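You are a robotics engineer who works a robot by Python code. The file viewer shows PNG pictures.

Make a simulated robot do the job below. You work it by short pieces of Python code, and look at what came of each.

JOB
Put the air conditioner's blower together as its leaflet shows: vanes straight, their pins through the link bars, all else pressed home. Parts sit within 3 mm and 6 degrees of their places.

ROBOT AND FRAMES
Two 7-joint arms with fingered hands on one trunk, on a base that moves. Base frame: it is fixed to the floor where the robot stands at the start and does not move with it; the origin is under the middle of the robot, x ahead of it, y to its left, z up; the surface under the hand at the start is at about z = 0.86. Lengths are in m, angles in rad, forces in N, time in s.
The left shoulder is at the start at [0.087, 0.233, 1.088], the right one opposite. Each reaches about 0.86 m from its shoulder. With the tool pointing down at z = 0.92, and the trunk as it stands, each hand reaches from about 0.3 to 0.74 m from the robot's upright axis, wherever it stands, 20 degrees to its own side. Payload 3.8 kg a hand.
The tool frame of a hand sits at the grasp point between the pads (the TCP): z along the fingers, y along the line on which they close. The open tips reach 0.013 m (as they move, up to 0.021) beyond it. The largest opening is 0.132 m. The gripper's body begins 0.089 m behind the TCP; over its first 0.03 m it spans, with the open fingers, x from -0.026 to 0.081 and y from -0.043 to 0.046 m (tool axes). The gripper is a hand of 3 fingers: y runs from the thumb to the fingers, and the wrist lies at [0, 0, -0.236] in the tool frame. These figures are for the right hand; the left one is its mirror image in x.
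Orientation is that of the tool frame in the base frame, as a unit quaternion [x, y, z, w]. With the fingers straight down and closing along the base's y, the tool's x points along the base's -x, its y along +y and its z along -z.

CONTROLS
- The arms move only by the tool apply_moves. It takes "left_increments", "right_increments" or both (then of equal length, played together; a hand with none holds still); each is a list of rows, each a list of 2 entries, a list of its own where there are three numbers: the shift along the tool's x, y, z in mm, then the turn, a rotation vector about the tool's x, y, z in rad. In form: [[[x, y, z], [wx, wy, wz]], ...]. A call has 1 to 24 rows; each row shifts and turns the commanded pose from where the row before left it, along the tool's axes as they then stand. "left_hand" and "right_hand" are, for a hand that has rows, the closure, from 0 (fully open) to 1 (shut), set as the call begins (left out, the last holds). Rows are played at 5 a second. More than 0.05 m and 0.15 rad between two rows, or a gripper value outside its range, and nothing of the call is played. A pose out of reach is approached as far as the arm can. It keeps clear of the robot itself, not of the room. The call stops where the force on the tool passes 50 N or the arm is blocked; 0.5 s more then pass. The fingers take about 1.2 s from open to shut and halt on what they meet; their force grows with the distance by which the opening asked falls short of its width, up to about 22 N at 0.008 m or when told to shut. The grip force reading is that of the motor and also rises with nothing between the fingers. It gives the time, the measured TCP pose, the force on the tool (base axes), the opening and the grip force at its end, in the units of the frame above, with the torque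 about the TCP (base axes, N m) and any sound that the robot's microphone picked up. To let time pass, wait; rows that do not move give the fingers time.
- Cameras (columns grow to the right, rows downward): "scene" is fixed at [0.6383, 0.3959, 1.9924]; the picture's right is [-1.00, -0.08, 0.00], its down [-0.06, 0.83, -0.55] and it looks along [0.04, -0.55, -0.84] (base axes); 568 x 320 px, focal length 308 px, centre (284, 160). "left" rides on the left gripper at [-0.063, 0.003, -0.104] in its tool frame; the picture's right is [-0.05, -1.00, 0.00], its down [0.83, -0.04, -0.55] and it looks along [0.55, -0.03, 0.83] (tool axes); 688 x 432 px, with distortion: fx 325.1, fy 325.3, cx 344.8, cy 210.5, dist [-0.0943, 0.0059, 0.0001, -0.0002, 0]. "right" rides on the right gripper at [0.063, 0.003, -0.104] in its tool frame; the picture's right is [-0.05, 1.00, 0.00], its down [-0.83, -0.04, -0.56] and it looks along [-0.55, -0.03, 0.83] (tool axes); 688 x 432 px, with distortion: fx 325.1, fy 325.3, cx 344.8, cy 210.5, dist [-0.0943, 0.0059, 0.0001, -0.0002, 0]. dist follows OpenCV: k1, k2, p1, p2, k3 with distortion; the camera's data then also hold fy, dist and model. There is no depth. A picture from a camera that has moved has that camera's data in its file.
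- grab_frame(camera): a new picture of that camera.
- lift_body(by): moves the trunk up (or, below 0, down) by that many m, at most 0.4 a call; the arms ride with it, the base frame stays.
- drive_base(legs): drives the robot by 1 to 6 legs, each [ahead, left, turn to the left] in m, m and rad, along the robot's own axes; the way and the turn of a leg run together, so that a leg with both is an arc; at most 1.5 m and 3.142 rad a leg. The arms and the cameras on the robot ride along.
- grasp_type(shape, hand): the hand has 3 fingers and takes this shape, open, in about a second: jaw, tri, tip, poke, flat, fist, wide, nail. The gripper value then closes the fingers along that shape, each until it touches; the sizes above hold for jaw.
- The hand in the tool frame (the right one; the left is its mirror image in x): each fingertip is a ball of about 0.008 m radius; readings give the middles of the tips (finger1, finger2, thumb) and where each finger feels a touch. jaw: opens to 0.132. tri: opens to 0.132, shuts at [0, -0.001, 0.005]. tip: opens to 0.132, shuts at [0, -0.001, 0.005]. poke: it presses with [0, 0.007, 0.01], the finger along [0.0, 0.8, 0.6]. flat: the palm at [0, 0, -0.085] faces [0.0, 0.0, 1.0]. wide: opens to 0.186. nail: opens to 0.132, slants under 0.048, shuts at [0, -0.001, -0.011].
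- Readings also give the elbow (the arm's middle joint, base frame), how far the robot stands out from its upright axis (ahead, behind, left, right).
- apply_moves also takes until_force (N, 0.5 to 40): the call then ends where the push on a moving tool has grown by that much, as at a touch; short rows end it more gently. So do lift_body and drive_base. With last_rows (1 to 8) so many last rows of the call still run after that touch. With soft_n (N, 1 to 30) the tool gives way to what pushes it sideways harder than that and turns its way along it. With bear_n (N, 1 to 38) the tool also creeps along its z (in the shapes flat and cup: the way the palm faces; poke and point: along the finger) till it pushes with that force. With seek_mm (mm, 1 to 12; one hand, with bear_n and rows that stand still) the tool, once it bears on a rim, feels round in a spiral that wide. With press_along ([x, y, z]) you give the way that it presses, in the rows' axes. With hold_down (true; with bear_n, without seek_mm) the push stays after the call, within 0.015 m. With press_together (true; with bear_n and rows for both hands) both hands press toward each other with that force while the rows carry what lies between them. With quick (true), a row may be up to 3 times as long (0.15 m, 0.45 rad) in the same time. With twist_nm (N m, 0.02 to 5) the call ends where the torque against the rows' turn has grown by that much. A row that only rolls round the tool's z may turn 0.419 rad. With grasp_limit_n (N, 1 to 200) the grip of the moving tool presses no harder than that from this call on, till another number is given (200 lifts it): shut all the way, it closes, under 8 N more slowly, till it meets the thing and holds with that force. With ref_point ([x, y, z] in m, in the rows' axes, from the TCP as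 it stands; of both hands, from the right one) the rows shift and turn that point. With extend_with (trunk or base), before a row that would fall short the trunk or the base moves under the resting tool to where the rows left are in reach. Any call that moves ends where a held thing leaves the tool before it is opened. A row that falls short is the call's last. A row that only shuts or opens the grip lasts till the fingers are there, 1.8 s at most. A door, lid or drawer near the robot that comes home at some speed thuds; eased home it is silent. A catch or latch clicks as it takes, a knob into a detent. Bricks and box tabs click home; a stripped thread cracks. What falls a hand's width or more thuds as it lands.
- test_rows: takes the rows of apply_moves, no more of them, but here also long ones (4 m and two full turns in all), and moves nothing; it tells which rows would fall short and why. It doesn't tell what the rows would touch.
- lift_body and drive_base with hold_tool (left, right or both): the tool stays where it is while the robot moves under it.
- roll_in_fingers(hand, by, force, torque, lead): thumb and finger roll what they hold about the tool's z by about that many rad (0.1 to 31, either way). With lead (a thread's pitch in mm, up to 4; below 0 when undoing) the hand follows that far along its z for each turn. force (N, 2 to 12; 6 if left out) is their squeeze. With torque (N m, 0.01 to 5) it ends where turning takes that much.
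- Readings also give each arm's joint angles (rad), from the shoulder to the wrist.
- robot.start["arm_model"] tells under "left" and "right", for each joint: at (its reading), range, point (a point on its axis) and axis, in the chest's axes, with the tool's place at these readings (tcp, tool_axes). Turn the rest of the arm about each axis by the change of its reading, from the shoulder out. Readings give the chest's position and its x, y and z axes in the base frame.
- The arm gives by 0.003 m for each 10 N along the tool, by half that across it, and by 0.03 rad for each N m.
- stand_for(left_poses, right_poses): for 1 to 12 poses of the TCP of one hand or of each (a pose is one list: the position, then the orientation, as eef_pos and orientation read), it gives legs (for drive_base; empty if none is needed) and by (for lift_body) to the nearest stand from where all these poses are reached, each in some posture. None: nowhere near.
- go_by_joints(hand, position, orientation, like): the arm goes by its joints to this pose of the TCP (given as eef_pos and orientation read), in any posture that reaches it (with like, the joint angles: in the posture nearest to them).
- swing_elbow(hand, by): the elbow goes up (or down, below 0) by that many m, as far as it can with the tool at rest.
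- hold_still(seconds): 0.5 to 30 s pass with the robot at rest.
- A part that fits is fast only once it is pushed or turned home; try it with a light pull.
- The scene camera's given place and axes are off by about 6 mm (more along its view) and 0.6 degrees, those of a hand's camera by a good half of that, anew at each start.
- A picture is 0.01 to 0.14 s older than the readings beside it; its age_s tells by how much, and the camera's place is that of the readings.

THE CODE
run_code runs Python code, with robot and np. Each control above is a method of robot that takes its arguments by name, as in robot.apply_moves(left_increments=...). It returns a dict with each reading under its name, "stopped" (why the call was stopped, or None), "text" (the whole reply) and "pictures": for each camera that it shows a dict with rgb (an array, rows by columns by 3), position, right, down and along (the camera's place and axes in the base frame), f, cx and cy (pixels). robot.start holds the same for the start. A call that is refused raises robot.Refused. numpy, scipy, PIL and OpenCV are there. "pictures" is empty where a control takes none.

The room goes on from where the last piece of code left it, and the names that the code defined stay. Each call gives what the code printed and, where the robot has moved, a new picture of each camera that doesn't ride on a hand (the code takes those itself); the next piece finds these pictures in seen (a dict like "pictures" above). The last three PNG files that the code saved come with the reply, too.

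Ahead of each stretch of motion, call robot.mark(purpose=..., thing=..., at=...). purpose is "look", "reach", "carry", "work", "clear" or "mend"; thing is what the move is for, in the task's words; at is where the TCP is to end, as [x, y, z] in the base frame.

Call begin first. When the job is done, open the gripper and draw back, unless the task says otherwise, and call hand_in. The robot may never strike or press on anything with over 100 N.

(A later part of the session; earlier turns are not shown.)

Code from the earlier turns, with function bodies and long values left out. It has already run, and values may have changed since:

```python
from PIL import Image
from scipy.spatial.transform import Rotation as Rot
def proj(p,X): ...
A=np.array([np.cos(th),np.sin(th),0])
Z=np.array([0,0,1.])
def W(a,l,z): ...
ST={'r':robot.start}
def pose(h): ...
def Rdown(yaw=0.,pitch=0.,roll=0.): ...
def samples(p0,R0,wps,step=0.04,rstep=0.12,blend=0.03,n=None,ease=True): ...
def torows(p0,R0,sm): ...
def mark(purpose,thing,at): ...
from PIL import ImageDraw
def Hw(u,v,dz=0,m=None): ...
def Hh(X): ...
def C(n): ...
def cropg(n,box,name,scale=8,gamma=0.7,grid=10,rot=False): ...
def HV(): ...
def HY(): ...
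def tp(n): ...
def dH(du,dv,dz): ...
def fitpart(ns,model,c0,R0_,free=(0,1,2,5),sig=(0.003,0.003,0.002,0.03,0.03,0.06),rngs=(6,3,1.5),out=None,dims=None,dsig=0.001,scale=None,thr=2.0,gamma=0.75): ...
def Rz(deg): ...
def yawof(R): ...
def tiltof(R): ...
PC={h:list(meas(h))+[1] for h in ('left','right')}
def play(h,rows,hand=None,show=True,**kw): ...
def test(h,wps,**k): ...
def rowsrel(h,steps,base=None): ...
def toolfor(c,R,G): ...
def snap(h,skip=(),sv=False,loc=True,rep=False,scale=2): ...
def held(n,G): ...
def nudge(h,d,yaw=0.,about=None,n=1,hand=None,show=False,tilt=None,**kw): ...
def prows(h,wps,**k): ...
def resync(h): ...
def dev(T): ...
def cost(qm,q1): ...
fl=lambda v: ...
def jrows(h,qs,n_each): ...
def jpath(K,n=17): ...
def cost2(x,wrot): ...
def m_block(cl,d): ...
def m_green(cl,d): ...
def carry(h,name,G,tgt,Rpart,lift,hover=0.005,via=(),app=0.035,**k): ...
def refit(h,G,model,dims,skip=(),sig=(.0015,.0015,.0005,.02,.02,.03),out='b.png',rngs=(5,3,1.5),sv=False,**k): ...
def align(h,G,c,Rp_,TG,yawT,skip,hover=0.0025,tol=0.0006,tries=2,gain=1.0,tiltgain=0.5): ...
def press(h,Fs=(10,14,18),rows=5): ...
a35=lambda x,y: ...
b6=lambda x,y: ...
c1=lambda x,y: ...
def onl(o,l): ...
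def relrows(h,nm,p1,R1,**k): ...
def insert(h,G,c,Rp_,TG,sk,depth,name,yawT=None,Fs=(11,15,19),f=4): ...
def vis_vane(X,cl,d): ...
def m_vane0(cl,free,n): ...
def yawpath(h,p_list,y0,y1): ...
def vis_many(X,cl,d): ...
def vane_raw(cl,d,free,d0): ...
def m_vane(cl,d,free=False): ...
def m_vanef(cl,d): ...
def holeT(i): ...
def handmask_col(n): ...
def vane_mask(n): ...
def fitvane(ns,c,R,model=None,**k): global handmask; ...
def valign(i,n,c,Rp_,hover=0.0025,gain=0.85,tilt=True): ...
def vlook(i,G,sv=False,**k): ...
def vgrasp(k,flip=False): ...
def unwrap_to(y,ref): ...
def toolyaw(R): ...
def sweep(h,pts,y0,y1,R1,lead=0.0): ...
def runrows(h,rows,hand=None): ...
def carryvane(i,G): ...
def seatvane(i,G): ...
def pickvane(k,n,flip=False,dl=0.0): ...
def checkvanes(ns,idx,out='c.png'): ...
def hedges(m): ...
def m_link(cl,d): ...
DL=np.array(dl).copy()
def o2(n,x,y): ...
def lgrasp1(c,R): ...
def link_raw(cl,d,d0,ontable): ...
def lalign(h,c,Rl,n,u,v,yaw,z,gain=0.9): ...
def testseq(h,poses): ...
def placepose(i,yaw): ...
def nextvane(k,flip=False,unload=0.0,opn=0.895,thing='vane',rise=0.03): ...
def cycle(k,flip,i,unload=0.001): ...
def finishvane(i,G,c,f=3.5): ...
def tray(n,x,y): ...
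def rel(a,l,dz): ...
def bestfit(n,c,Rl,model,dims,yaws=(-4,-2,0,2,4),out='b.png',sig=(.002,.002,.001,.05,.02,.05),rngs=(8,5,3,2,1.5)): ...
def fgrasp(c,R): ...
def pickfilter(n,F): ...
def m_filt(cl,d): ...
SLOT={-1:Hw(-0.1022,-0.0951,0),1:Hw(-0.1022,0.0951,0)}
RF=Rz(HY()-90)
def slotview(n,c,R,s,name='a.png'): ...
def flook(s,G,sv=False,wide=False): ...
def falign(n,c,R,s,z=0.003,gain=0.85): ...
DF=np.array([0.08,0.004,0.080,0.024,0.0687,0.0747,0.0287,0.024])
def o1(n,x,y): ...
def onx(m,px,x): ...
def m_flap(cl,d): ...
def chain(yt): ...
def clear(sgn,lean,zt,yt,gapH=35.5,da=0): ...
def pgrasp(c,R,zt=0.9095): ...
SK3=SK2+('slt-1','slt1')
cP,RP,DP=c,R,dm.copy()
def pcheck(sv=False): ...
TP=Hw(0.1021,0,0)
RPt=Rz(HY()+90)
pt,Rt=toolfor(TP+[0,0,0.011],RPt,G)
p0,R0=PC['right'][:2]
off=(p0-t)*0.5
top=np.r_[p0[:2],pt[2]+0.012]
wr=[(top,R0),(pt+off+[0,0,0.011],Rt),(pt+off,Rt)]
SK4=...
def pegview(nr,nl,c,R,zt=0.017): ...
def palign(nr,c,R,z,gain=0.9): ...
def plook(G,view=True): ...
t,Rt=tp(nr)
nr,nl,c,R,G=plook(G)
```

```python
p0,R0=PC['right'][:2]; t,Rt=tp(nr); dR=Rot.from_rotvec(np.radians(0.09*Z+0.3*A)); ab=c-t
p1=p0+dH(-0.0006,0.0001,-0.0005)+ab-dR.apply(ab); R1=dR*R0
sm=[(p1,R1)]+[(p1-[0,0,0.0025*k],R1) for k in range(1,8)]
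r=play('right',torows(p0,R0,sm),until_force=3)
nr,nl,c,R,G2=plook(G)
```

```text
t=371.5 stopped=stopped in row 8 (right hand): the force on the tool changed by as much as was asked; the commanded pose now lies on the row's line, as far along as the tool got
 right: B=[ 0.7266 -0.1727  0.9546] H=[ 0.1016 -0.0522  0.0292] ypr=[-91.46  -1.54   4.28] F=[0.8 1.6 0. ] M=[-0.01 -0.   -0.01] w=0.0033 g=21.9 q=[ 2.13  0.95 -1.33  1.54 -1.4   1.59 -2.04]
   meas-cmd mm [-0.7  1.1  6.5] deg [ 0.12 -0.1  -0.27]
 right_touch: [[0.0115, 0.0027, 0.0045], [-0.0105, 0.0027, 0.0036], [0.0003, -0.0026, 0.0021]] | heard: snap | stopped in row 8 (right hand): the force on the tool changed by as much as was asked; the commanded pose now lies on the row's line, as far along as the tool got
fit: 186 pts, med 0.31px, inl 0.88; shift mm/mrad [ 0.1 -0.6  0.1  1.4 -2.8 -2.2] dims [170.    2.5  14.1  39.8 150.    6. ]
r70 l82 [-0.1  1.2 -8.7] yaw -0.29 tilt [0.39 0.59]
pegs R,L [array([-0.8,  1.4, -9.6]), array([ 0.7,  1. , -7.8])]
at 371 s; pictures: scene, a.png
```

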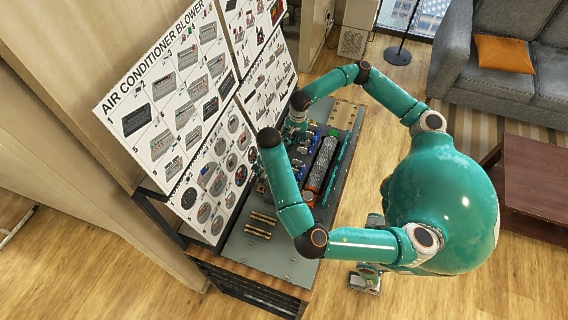

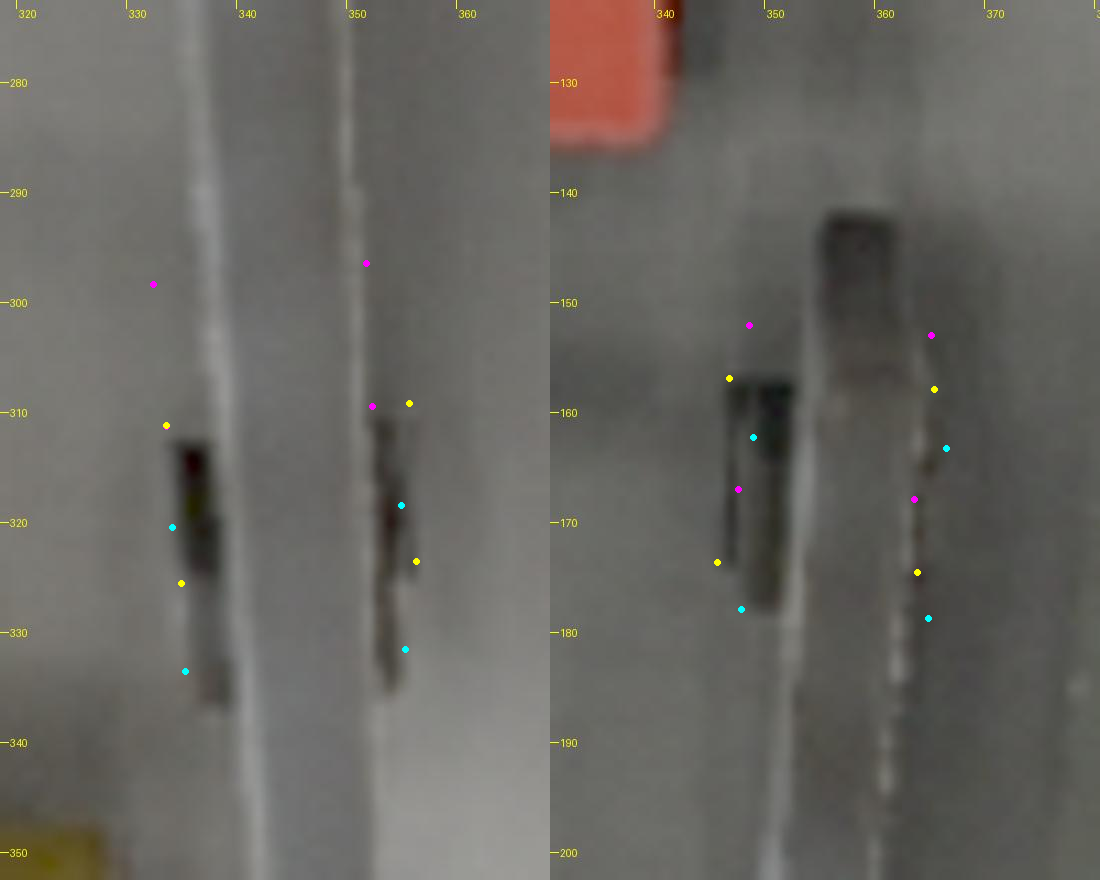

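```python
mark('work','flap',pose('right')[0]-[0,0,0.001])
ok=press('right',(16,),rows=6)
nr=snap('right',skip=SK4,sv=True); nl=snap('left',skip=SK4,sv=True)
for ns in ([nr,nl],):
    c,R,_=fitpart(ns,m_flap,TP+[0,0,-0.010],RPt,free=(0,1,2,3,4,5),sig=(.001,.001,.003,.02,.02,.01),dims=DP,dsig=0.00002,rngs=(6,4,3,2,1.5),out=None,thr=1.2)
    print(np.round((Hh(c)-[0.1021,0,0])*1000,1),'yaw',round(yawof(R)-HY()-90,2),'tilt',np.round(tiltof(R),2))
pegview(nr,nl,c,R)
```

```text
press 16 [-3.7096 -0.0948 13.8   ] [-0.0326  0.0428 -0.03  ] None [ 0.103  -0.0523  0.0266] [[0.0116, 0.0025, 0.0037], [-0.0109, 0.0023, 0.0036], [-0.0001, -0.0031, 0.0037]]
fit: 176 pts, med 0.33px, inl 0.82; shift mm/mrad [  0.9  -1.1  -0.5 -16.7  -8.1  -4.2] dims [170.    2.5  14.1  39.8 150.    6. ]
[  1.1   0.9 -10.5] yaw -0.24 tilt [ 0.43 -0.97]
pegs R,L [array([  0.5,   1.2, -11.7]), array([ 1.8,  0.7, -9.2])]
at 373 s; pictures: scene, r71.png, l83.png, a.png
```

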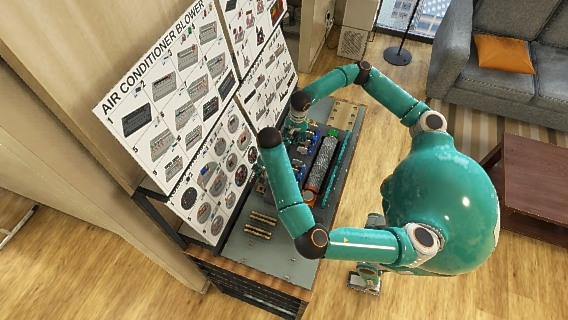

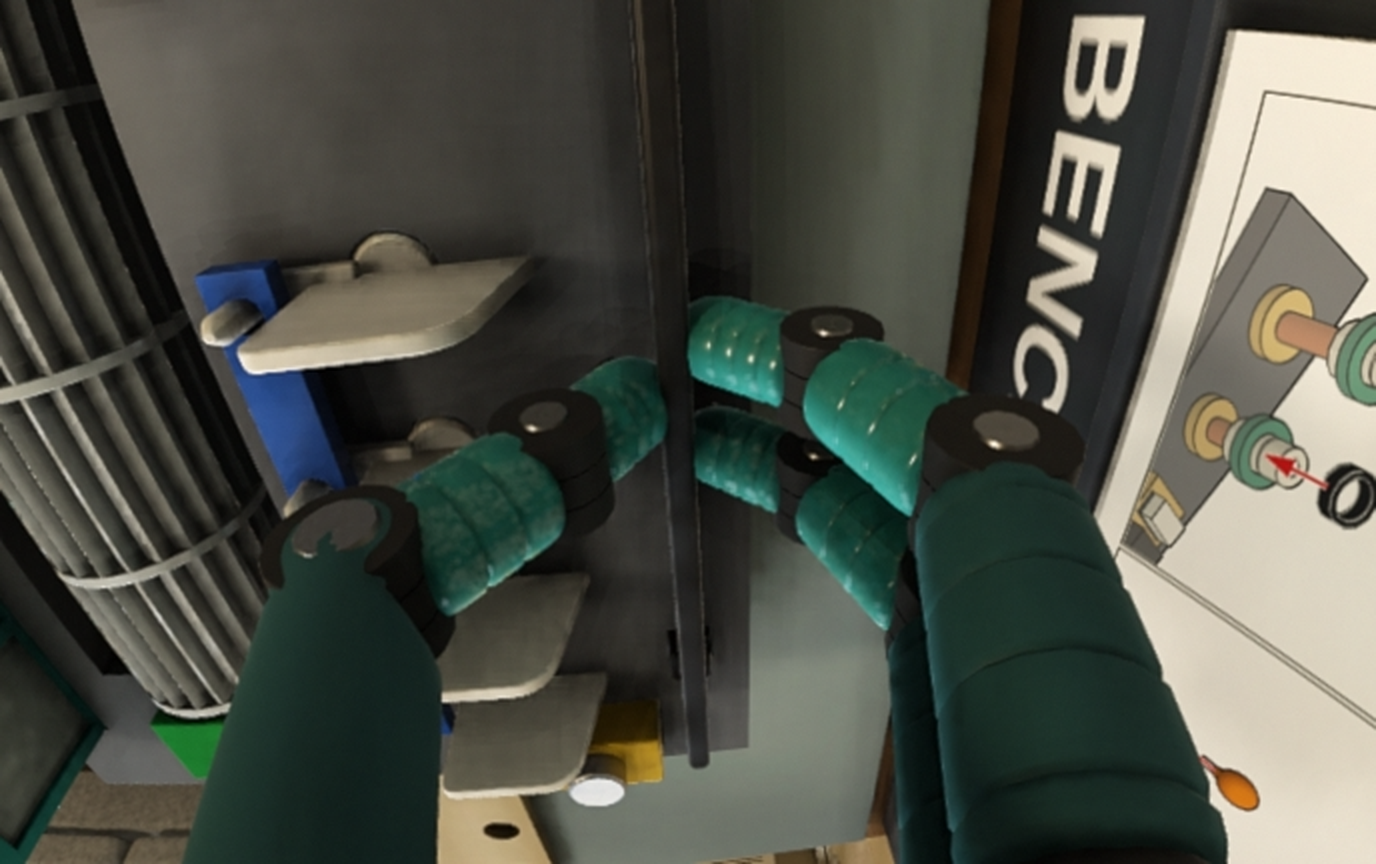

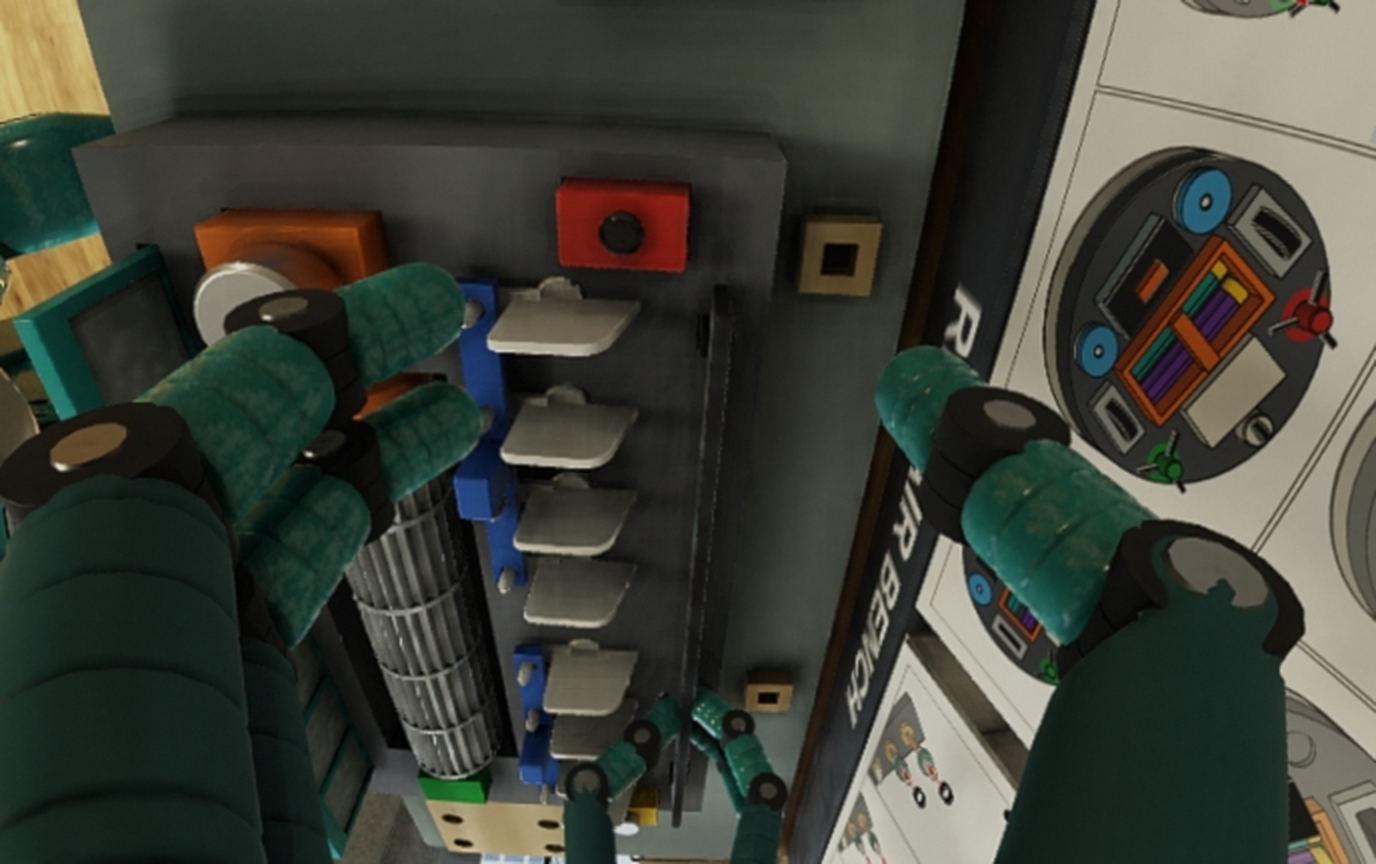

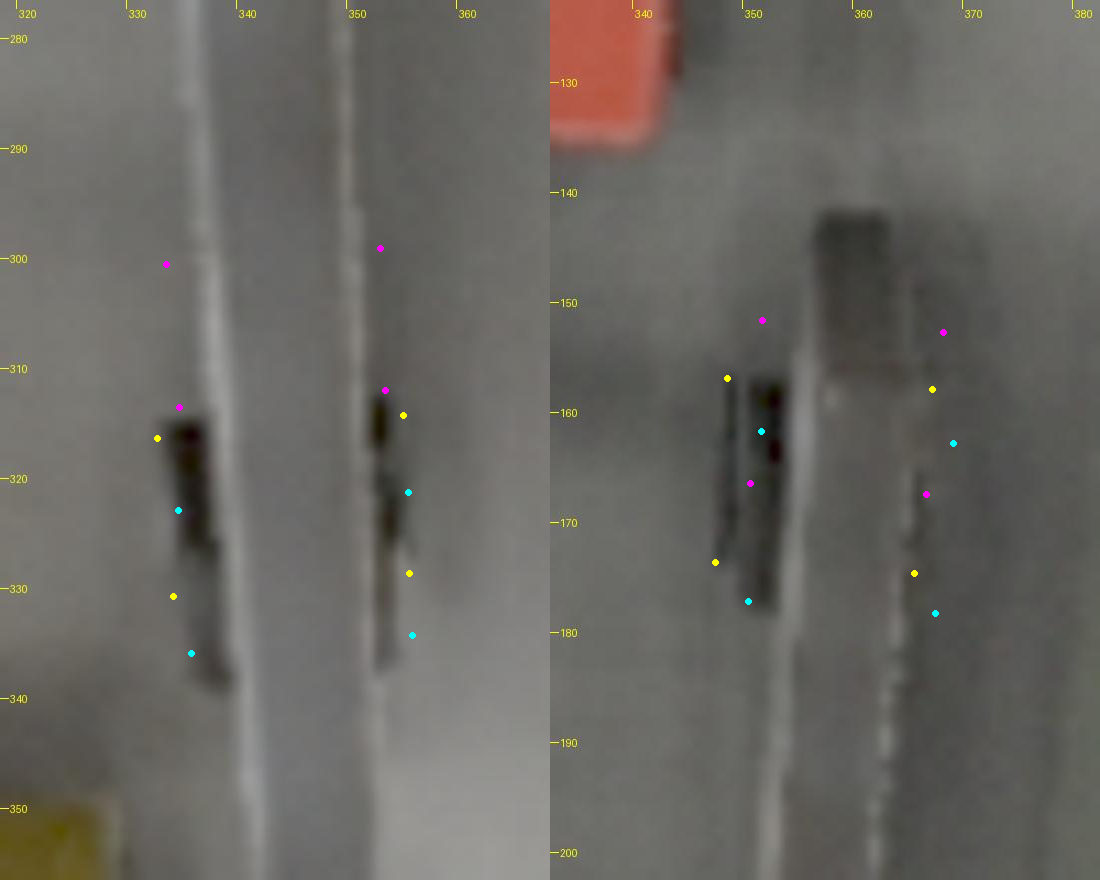

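```python
mark('clear','flap',pose('right')[0]+[0,0,0.10])
r=play('right',rowsrel('right',[np.array([0,0,0.006])-0.001*A,np.array([0,0,0.002])]),0.87,show=True); resync('right')
p0,R0=PC['right'][:2]
wr=[(p0+[0,0,0.045],R0),(W(0.665,-0.16,1.085),Rdown(-92))]
if test('right',wr,n=8):
    r=runrows('right',prows('right',wr,blend=0.015,step=0.03))
    nr=snap('right',skip=SK4,sv=True,rep=True); nl=snap('left',skip=SK4,sv=True,rep=True); print(nr,nl)
```

```text
t=373.7 stopped=None
 right: B=[ 0.7276 -0.174   0.9515] H=[ 0.1026 -0.0534  0.0261] ypr=[-91.46  -1.52   4.12] F=[-1.3 -1.1  0.8] M=[-0.01 -0.    0.03] w=0.0132 g=0.1 q=[ 2.13  0.95 -1.33  1.54 -1.4   1.59 -2.04]
   meas-cmd mm [ 0.6 -1.1 -8.5] deg [ 0.1   0.06 -0.27]
8 rows: every row is in reach
t=375.6 stopped=None
 right: B=[ 0.6637 -0.1591  1.0858] H=[ 0.0382 -0.0409  0.1604] ypr=[-91.75   0.07   0.09] F=[-0.  -0.7  0.6] M=[-0.01  0.02 -0.01] w=0.0197 g=0.1 q=[ 2.41  0.95 -1.32  1.5  -1.14  1.82 -1.96]
   meas-cmd mm [-1.3  0.9  0.8] deg [-0.07 -0.09  0.25]
r72 edges 59 med 0.2 corr vs mean reading mm [ 0.1 -0.2 -0.4] mrad [-0.4 -0.1  0. ]
l84 edges 117 med 0.11 corr vs mean reading mm [-0.4 -0.3 -0.6] mrad [ 0.5 -0.1 -0.5]
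r72 l84
at 376 s; pictures: scene, r72.png, l84.png
```

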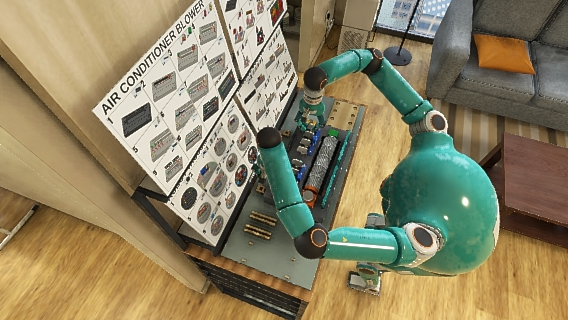

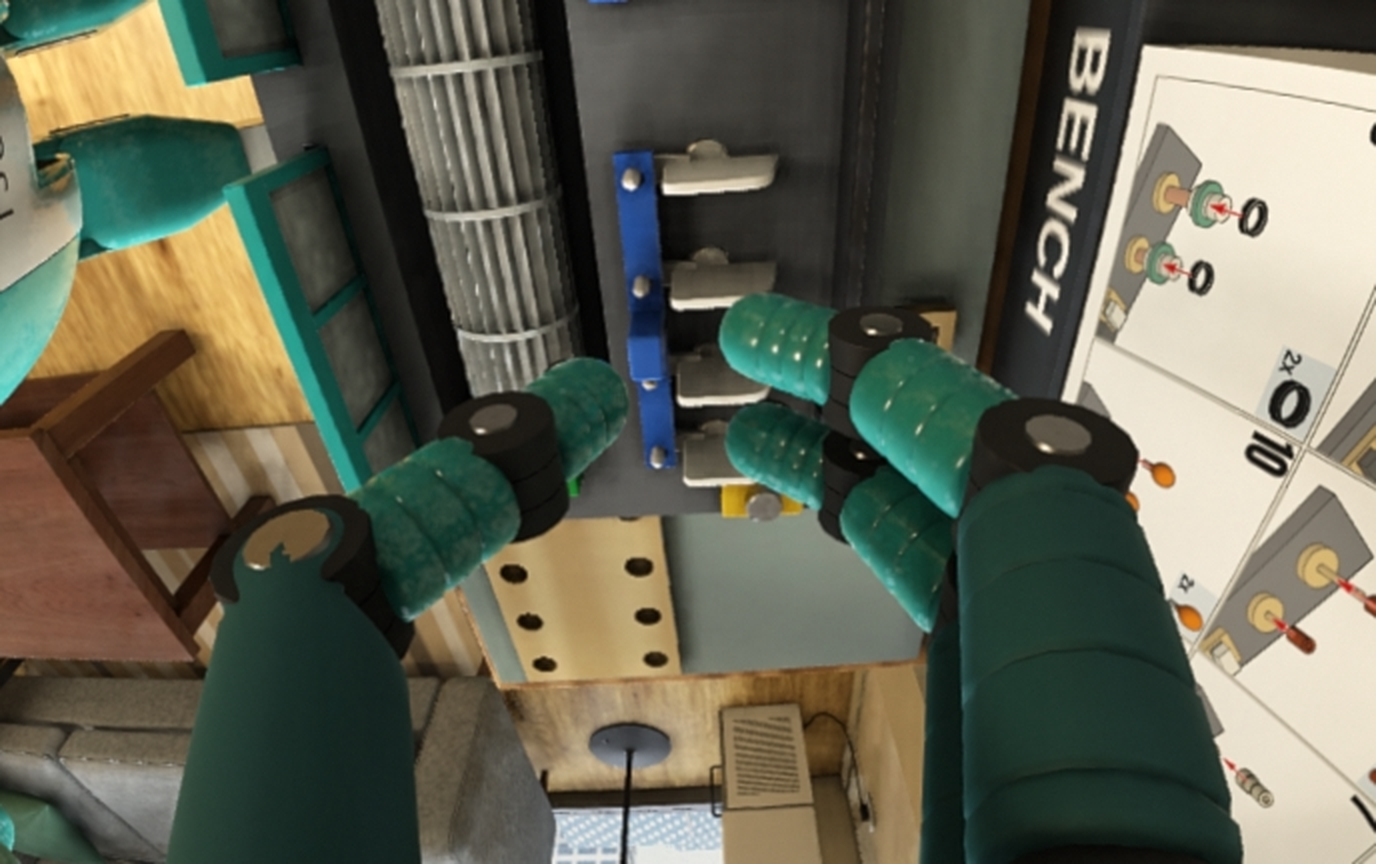

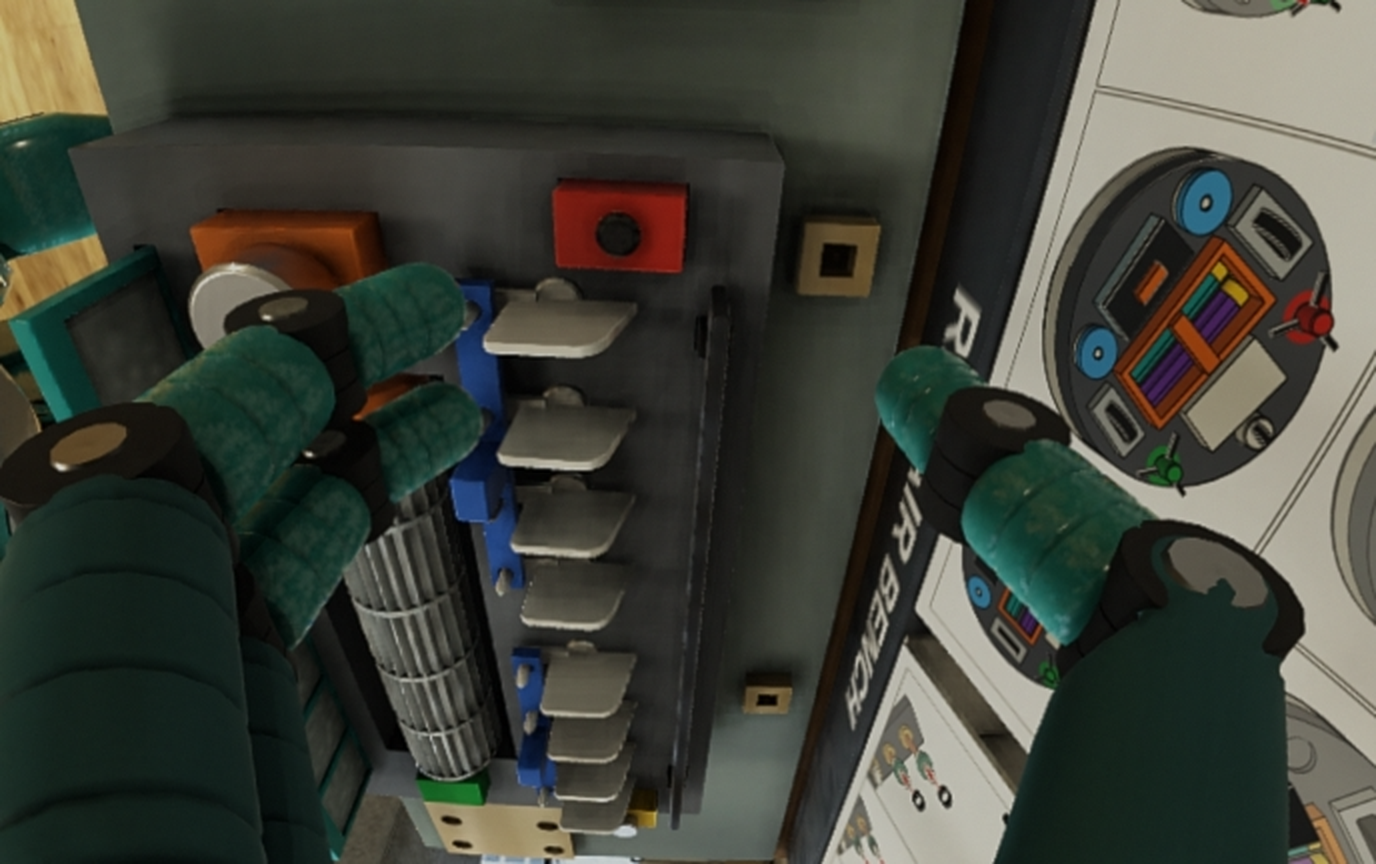

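```python
checkvanes(['r72'],[0,1,2,3],out=None); checkvanes(['l84'],[3,4,5,6,7],out=None)
for ns,v in ((['r72'],-0.0962),(['l84'],0.0962)):
    c,R,_=fitpart(ns,m_link,Hw(0.019,v,0.0035),Rz(HY()+90),free=(0,1,2,5),sig=(.001,.001,.002,.02,.02,.01),dims=DL,dsig=0.00002,rngs=(3,2,1.5),out=None); print('link',np.round((Hh(c)-[0.019,v,0])*1000,1),round(yawof(R)-HY()-90,2))
Z0F=0.03
for ns,s in ((['r72'],-1),(['l84','r72'],1)):
    c,R,_=fitpart(ns,m_filt,SLOT[s]+[0,0,-0.022],RF,free=(0,1,2,3,5),sig=(.001,.0007,.002,.04,.002,.005),dims=DF,dsig=0.00002,rngs=(6,4,3,2,1.5),out='b.png' if s<0 else 'c.png'); print('filter',s,np.round((Hh(c)-Hh(SLOT[s]))*1000,1),round(yawof(R)-HY()+90,2),np.round(tiltof(R),2))
Z0F=0
c,R,_=fitpart(['r72','l84'],m_flap,TP+[0,0,-0.010],RPt,free=(0,1,2,3,4,5),sig=(.001,.001,.003,.02,.02,.01),dims=DP,dsig=0.00002,rngs=(4,3,2,1.5),out=None,thr=1.2)
print('flap',np.round((Hh(c)-[0.1021,0,0])*1000,1),'yaw',round(yawof(R)-HY()-90,2),'tilt',np.round(tiltof(R),2))
cropg('l4',[260,40,600,180],'a.png',scale=5,gamma=1.0,grid=0)
```

```text
fit: 61 pts, med 0.16px, inl 0.92; shift mm/mrad [-0.7  0.4  1.3 -2.2] dims [  2.1  16.3 -27.5  46.   11.8  33.5   5.1  14.   29.    2.8   8.9  10.5]
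  vane 0 off [ 0.7 -0.4 -9.9] yaw -0.1 pin [ 0.0196 -0.1595  0.0041] dv mm -0.3
fit: 58 pts, med 0.12px, inl 0.97; shift mm/mrad [-0.4  0.6  1.  19. ] dims [  2.1  16.3 -27.5  46.   11.8  33.5   5.1  14.   29.    2.8   8.9  10.5]
  vane 1 off [  0.4  -0.6 -10.2] yaw 1.1 pin [ 0.0193 -0.1182  0.0038] dv mm -1.1
fit: 86 pts, med 0.22px, inl 0.92; shift mm/mrad [-1.   0.1  0.6 13. ] dims [  2.1  16.3 -27.5  46.   11.8  33.5   5.1  14.   29.    2.8   8.9  10.5]
  vane 2 off [  1.   -0.1 -10.6] yaw 0.7 pin [ 0.0199 -0.0755  0.0034] dv mm -0.4
fit: 90 pts, med 0.14px, inl 0.90; shift mm/mrad [-1.  -0.3  0.4 20. ] dims [  2.1  16.3 -27.5  46.   11.8  33.5   5.1  14.   29.    2.8   8.9  10.5]
  vane 3 off [  1.    0.3 -10.8] yaw 1.1 pin [ 0.0199 -0.0333  0.0032] dv mm -0.3
fit: 108 pts, med 0.16px, inl 0.91; shift mm/mrad [-0.8  0.3  1.3  3. ] dims [  2.1  16.3 -27.5  46.   11.8  33.5   5.1  14.   29.    2.8   8.9  10.5]
  vane 3 off [ 0.8 -0.3 -9.9] yaw 0.2 pin [ 0.0197 -0.0334  0.0041] dv mm -0.4
fit: 87 pts, med 0.22px, inl 0.83; shift mm/mrad [  1.    0.1   1.7 -34.4] dims [  2.1  16.3 -27.5  46.   11.8  33.5   5.1  14.   29.    2.8   8.9  10.5]
  vane 4 off [-1.  -0.1 -9.5] yaw -2.0 pin [0.0179 0.0339 0.0045] dv mm 0.9
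fit: 92 pts, med 0.24px, inl 0.84; shift mm/mrad [ 0.5  0.2  1.6 -8.2] dims [  2.1  16.3 -27.5  46.   11.8  33.5   5.1  14.   29.    2.8   8.9  10.5]
  vane 5 off [-0.5 -0.2 -9.6] yaw -0.5 pin [0.0184 0.0751 0.0044] dv mm 0.0
fit: 99 pts, med 0.23px, inl 0.87; shift mm/mrad [  0.3   0.4   2.2 -22.8] dims [  2.1  16.3 -27.5  46.   11.8  33.5   5.1  14.   29.    2.8   8.9  10.5]
  vane 6 off [-0.3 -0.4 -9. ] yaw -1.3 pin [0.0186 0.1174 0.005 ] dv mm 0.3
fit: 102 pts, med 0.31px, inl 0.83; shift mm/mrad [0.9 0.  1.2 9.9] dims [  2.1  16.3 -27.5  46.   11.8  33.5   5.1  14.   29.    2.8   8.9  10.5]
  vane 7 off [ -0.9  -0.  -10. ] yaw 0.6 pin [0.018  0.1588 0.004 ] dv mm -0.3
fit: 215 pts, med 0.39px, inl 0.81; shift mm/mrad [-0.7 -2.4  2.7 -0.5] dims [72.1  7.   5.8 10.1 29.5  3.5 21.1]
link [ 2.4 -0.7  6.2] -0.03
fit: 154 pts, med 0.24px, inl 0.79; shift mm/mrad [ 0.   0.1  1.1 -9.8] dims [72.1  7.   5.8 10.1 29.5  3.5 21.1]
link [-0.1  0.   4.6] -0.56
fit: 128 pts, med 0.12px, inl 0.96; shift mm/mrad [ 0.4  0.1 -2.4 21.7 -1.7] dims [80.   4.  80.  24.  68.7 74.7 28.7 24. ]
filter -1 [  0.1  -0.4 -24.4] -0.09 [-0.05 -1.24]
fit: 92 pts, med 0.17px, inl 0.91; shift mm/mrad [ 0.   1.4  1.7 -8.9 -4.8] dims [80.   4.  80.  24.  68.7 74.7 28.7 24. ]
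filter 1 [  1.4  -0.  -20.3] -0.27 [0.02 0.51]
fit: 156 pts, med 0.27px, inl 0.93; shift mm/mrad [ 0.2 -0.2 -0.7 12.7 -2.8 -2.6] dims [170.    2.5  14.1  39.8 150.    6. ]
flap [  0.2   0.2 -10.7] yaw -0.15 tilt [0.19 0.72]
at 376 s; pictures: b.png, c.png, a.png
```

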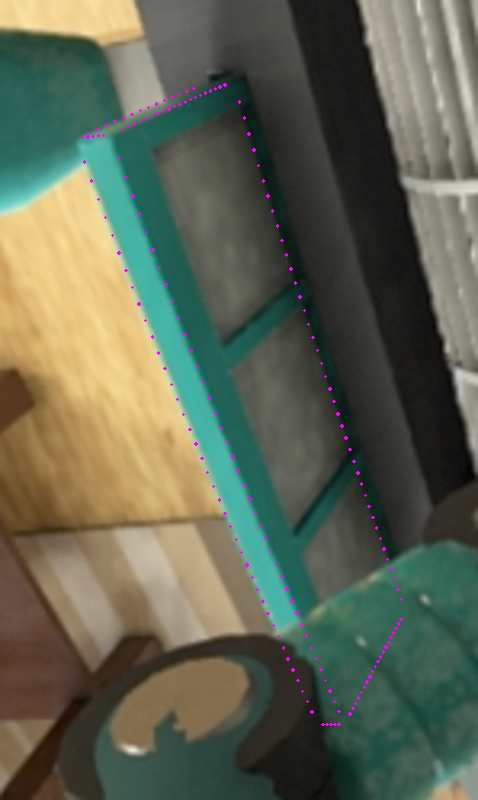

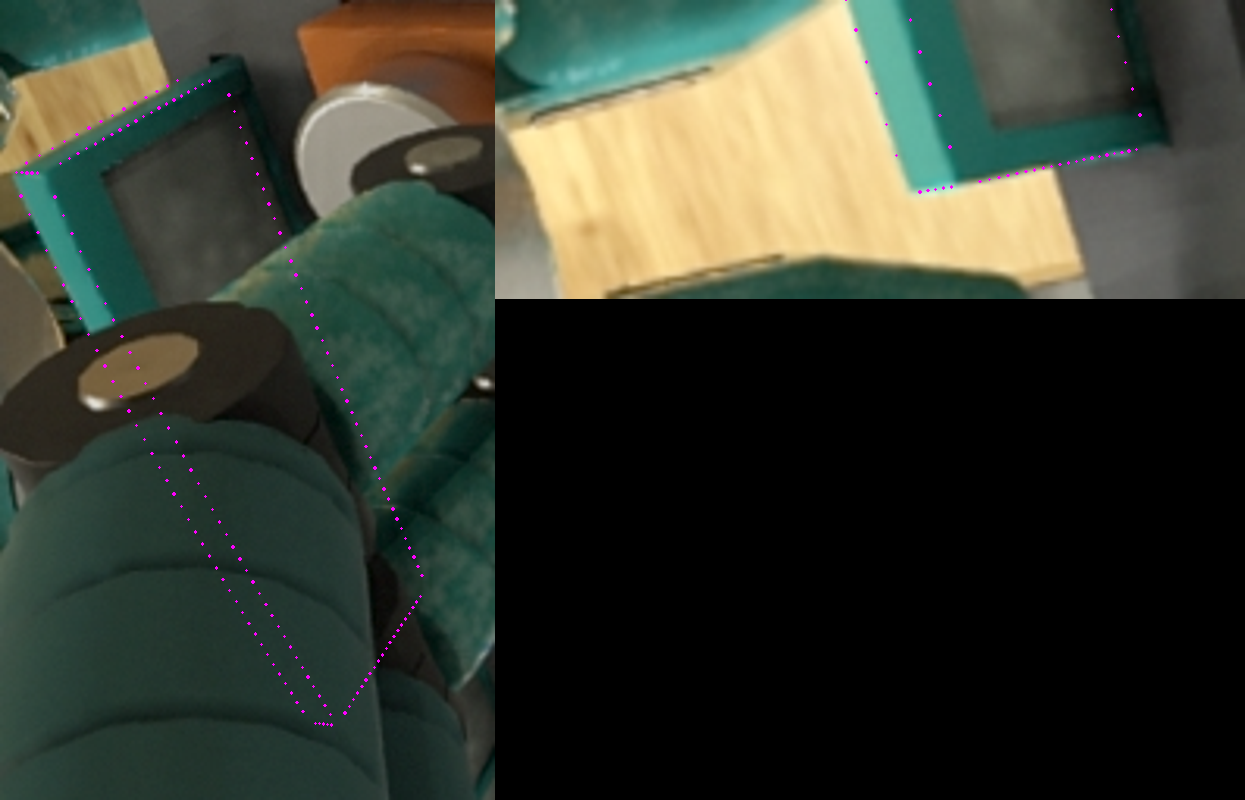

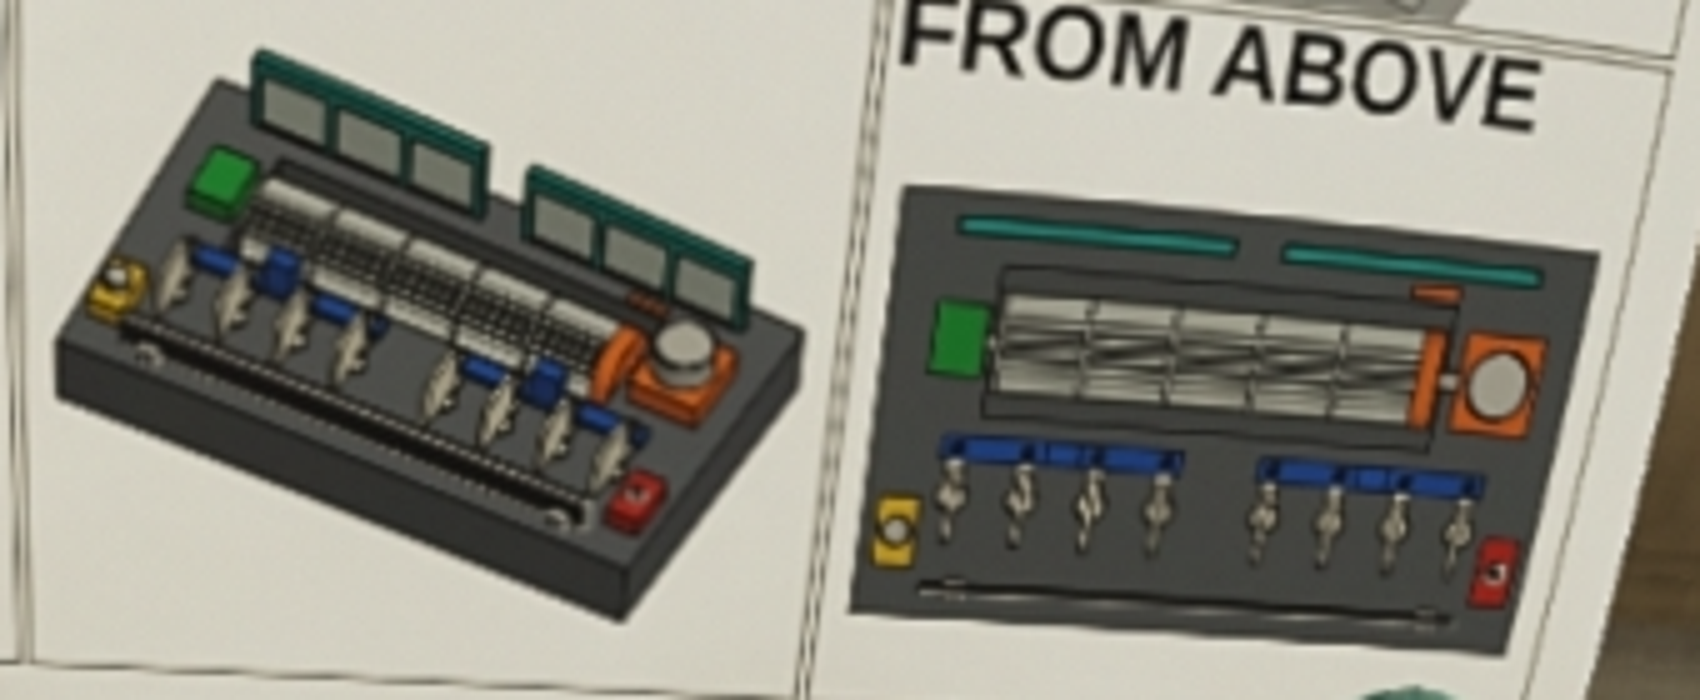

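```python
def m_linktop(cl,d):
    M=m_link(cl,d); return M[M[:,2]>0.001]
for ns,v in ((['r72','l84','l67'],-0.0962),(['l84','l76'],0.0962)):
    c,R,_=fitpart(ns,m_linktop,Hw(0.0193,v,0.0035),Rz(HY()+90),free=(0,1,2,4,5),sig=(.001,.001,.002,.02,.02,.01),dims=DL,dsig=0.00002,rngs=(2.5,2,1.5),out='a.png' if v<0 else None); print('link',np.round((Hh(c)-[0.019,v,0])*1000,1),round(yawof(R)-HY()-90,2),np.round(tiltof(R),2))
def m_ftop(cl,d):
    M=m_filt(cl,d); return M[(M[:,2]>0.075)|(np.abs(M[:,5])>0.9)]
Z0F=0.03
for ns,s in ((['r72','l75','l76'],-1),(['l84','r72'],1)):
    c,R,_=fitpart(ns,m_ftop,SLOT[s]+[0,0,-0.022],RF,free=(0,1,2,3,5),sig=(.0007,.0005,.002,.04,.002,.005),dims=DF,dsig=0.00002,rngs=(4,3,2,1.5),out='b.png' if s<0 else 'c.png'); print('filter',s,np.round((Hh(c)-Hh(SLOT[s]))*1000,1),round(yawof(R)-HY()+90,2),np.round(tiltof(R),2))
Z0F=0
```

```text
fit: 379 pts, med 0.37px, inl 0.74; shift mm/mrad [-2.1 -1.1 -1.8 15.6  1.8] dims [72.1  7.   5.8 10.1 29.5  3.5 21.1]
link [ 1.4 -2.1  1.7] 0.1 [-0.9   0.03]
fit: 248 pts, med 0.26px, inl 0.75; shift mm/mrad [ -0.    0.5   0.8  -2.4 -10.5] dims [72.1  7.   5.8 10.1 29.5  3.6 21.1]
link [-0.2 -0.   4.3] -0.6 [ 0.14 -0.01]
fit: 191 pts, med 0.25px, inl 0.90; shift mm/mrad [-0.1 -0.   0.2 -5.5 -4.7] dims [80.   4.  80.  24.  68.7 74.7 28.7 24. ]
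filter -1 [ -0.    0.1 -21.8] -0.27 [0.01 0.31]
fit: 84 pts, med 0.25px, inl 0.93; shift mm/mrad [ -0.    0.5   1.9 -22.   -6. ] dims [80.   4.  80.  24.  68.7 74.7 28.7 24. ]
filter 1 [  0.5   0.  -20.1] -0.34 [0.05 1.26]
at 376 s; pictures: a.png, b.png, c.png
```

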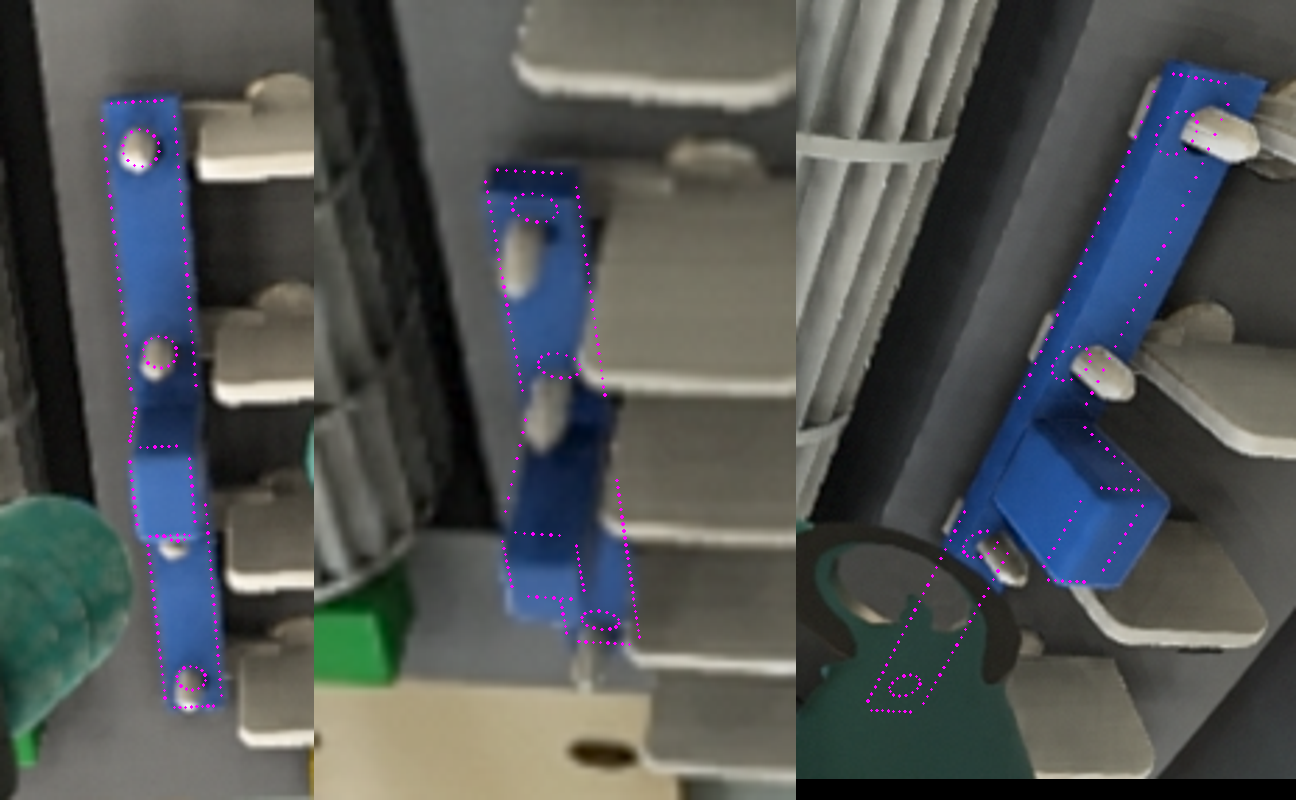

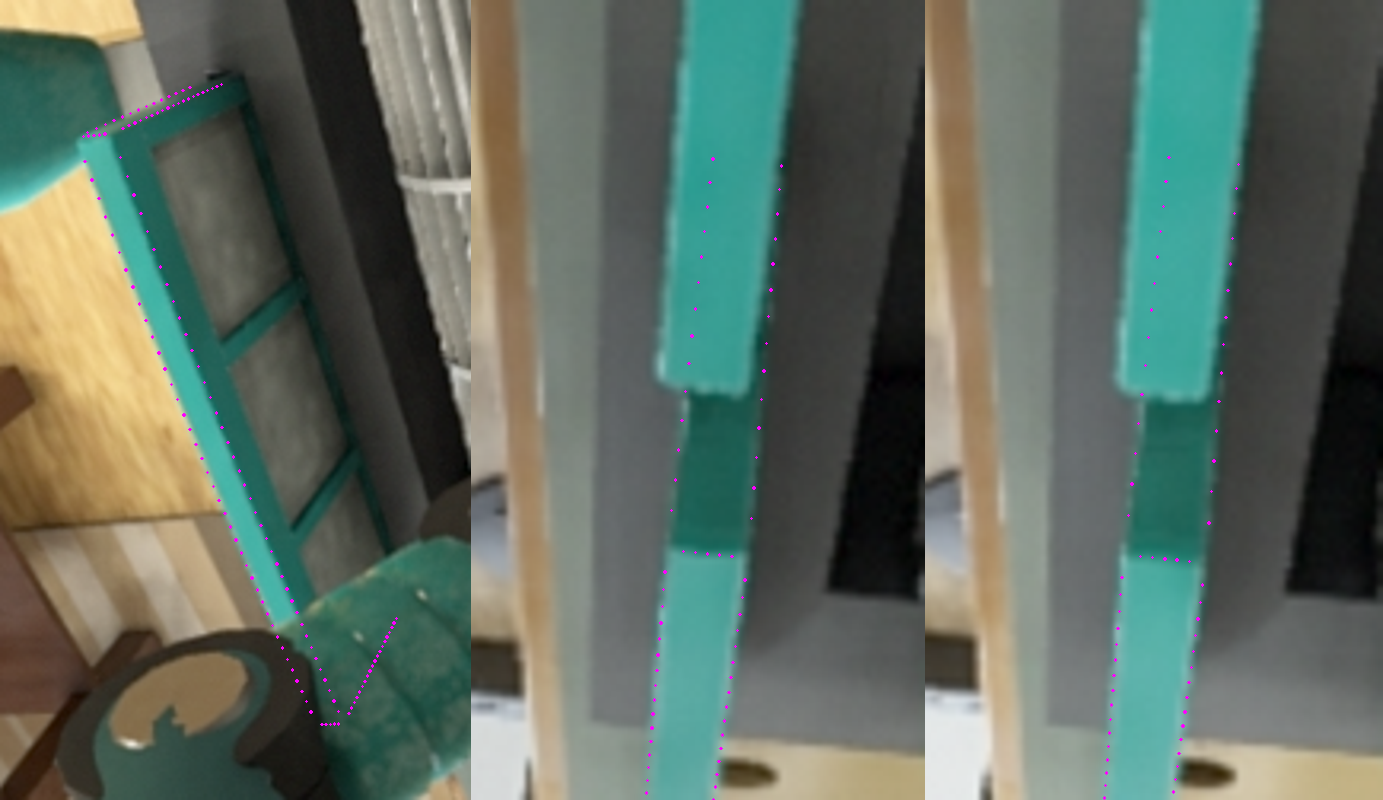

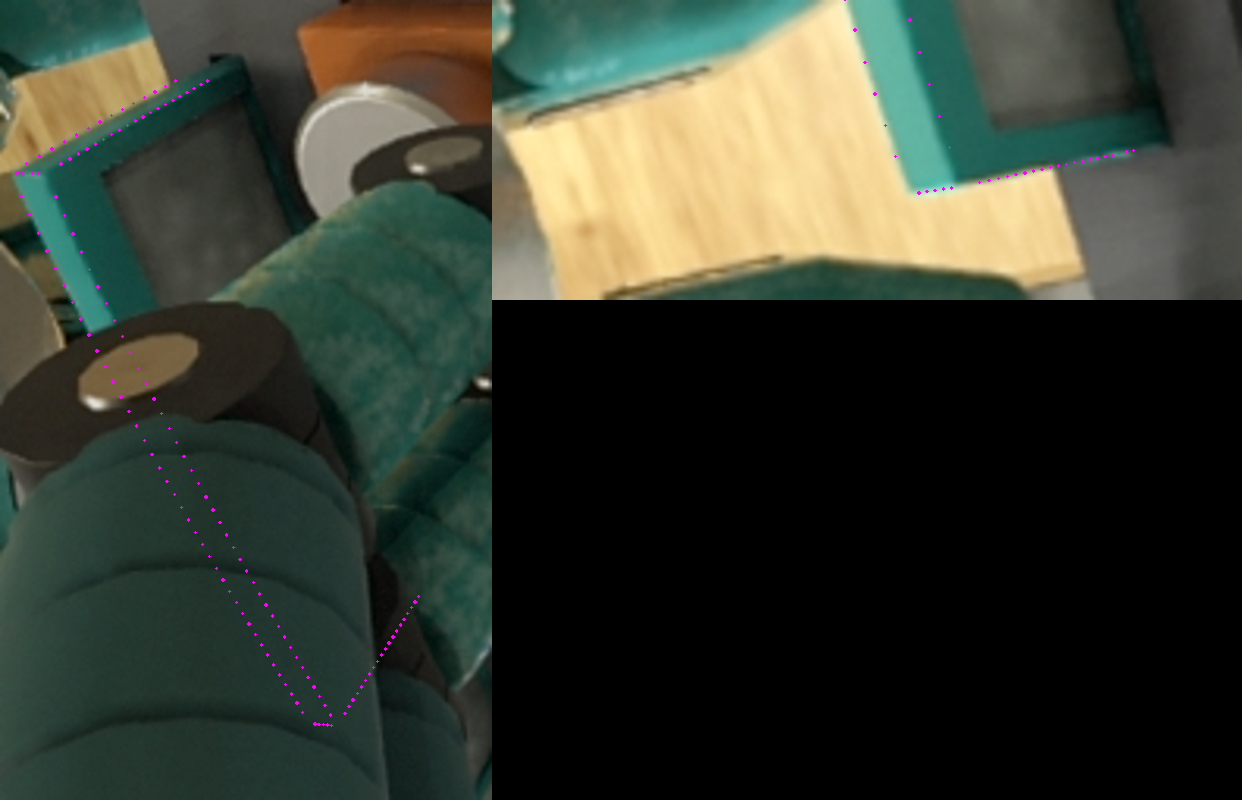

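```python
import io,contextlib,re
def multifit(ns,v,out=None):
    res=[]
    for z in (0.003,0.005,0.007):
        f=io.StringIO()
        with contextlib.redirect_stdout(f): c,R,_=fitpart(ns,m_link,Hw(0.0195,v,z),Rz(HY()+90),free=(0,1,2,3,4,5),sig=(.001,.001,.003,.05,.02,.01),dims=DL,dsig=0.00002,rngs=(4,3,2,1.5),out=None)
        m=re.search(r'fit: (\d+) pts.*med ([\d.]+)px.*inl ([\d.]+)',f.getvalue()); res.append((int(m.group(1))*float(m.group(3)),c,R))
        print('  start',z,m.group(1),m.group(2),m.group(3),np.round((Hh(c)-[0.019,v,0])*1000,1),round(yawof(R)-HY()-90,2),np.round(tiltof(R),2))
    _,c,R=max(res,key=lambda x:x[0])
    if out: fitpart(ns,m_link,c,R,free=(0,1,2),sig=(.0002,.0002,.0002,.05,.02,.01),dims=DL,dsig=0.00002,rngs=(1.5,),out=out)
    return c,R
print('link1'); cl1,Rl1=multifit(['l67','r71','r44','r72','l57'],-0.0962,'a.png')
print('link2'); cl2,Rl2=multifit(['l76','l58','l84'],0.0962,'b.png')
```

```text
link1
  start 0.003 588 0.32 0.80 [ 2.3 -0.2  5.1] 0.23 [-0.33 -1.01]
  start 0.005 643 0.26 0.82 [ 2.4 -0.9  5. ] 0.13 [ 0.24 -0.87]
  start 0.007 635 0.27 0.82 [ 2.4 -1.   5.1] 0.12 [ 0.12 -0.69]
fit: 638 pts, med 0.26px, inl 0.82; shift mm/mrad [-0. -0. -0.] dims [72.1  7.   5.8 10.1 29.5  3.6 21.1]
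link2
  start 0.003 384 0.22 0.88 [0.1 0.3 4.6] -0.5 [ 0.05 -3.07]
  start 0.005 385 0.22 0.89 [0.1 0.3 4.6] -0.49 [ 0.02 -3.1 ]
  start 0.007 385 0.21 0.89 [0.2 0.3 4.6] -0.48 [-0.   -3.09]
fit: 385 pts, med 0.23px, inl 0.87; shift mm/mrad [ 0. -0. -0.] dims [72.1  7.   5.8 10.1 29.5  3.6 21.1]
at 376 s; pictures: a.png, b.png
```

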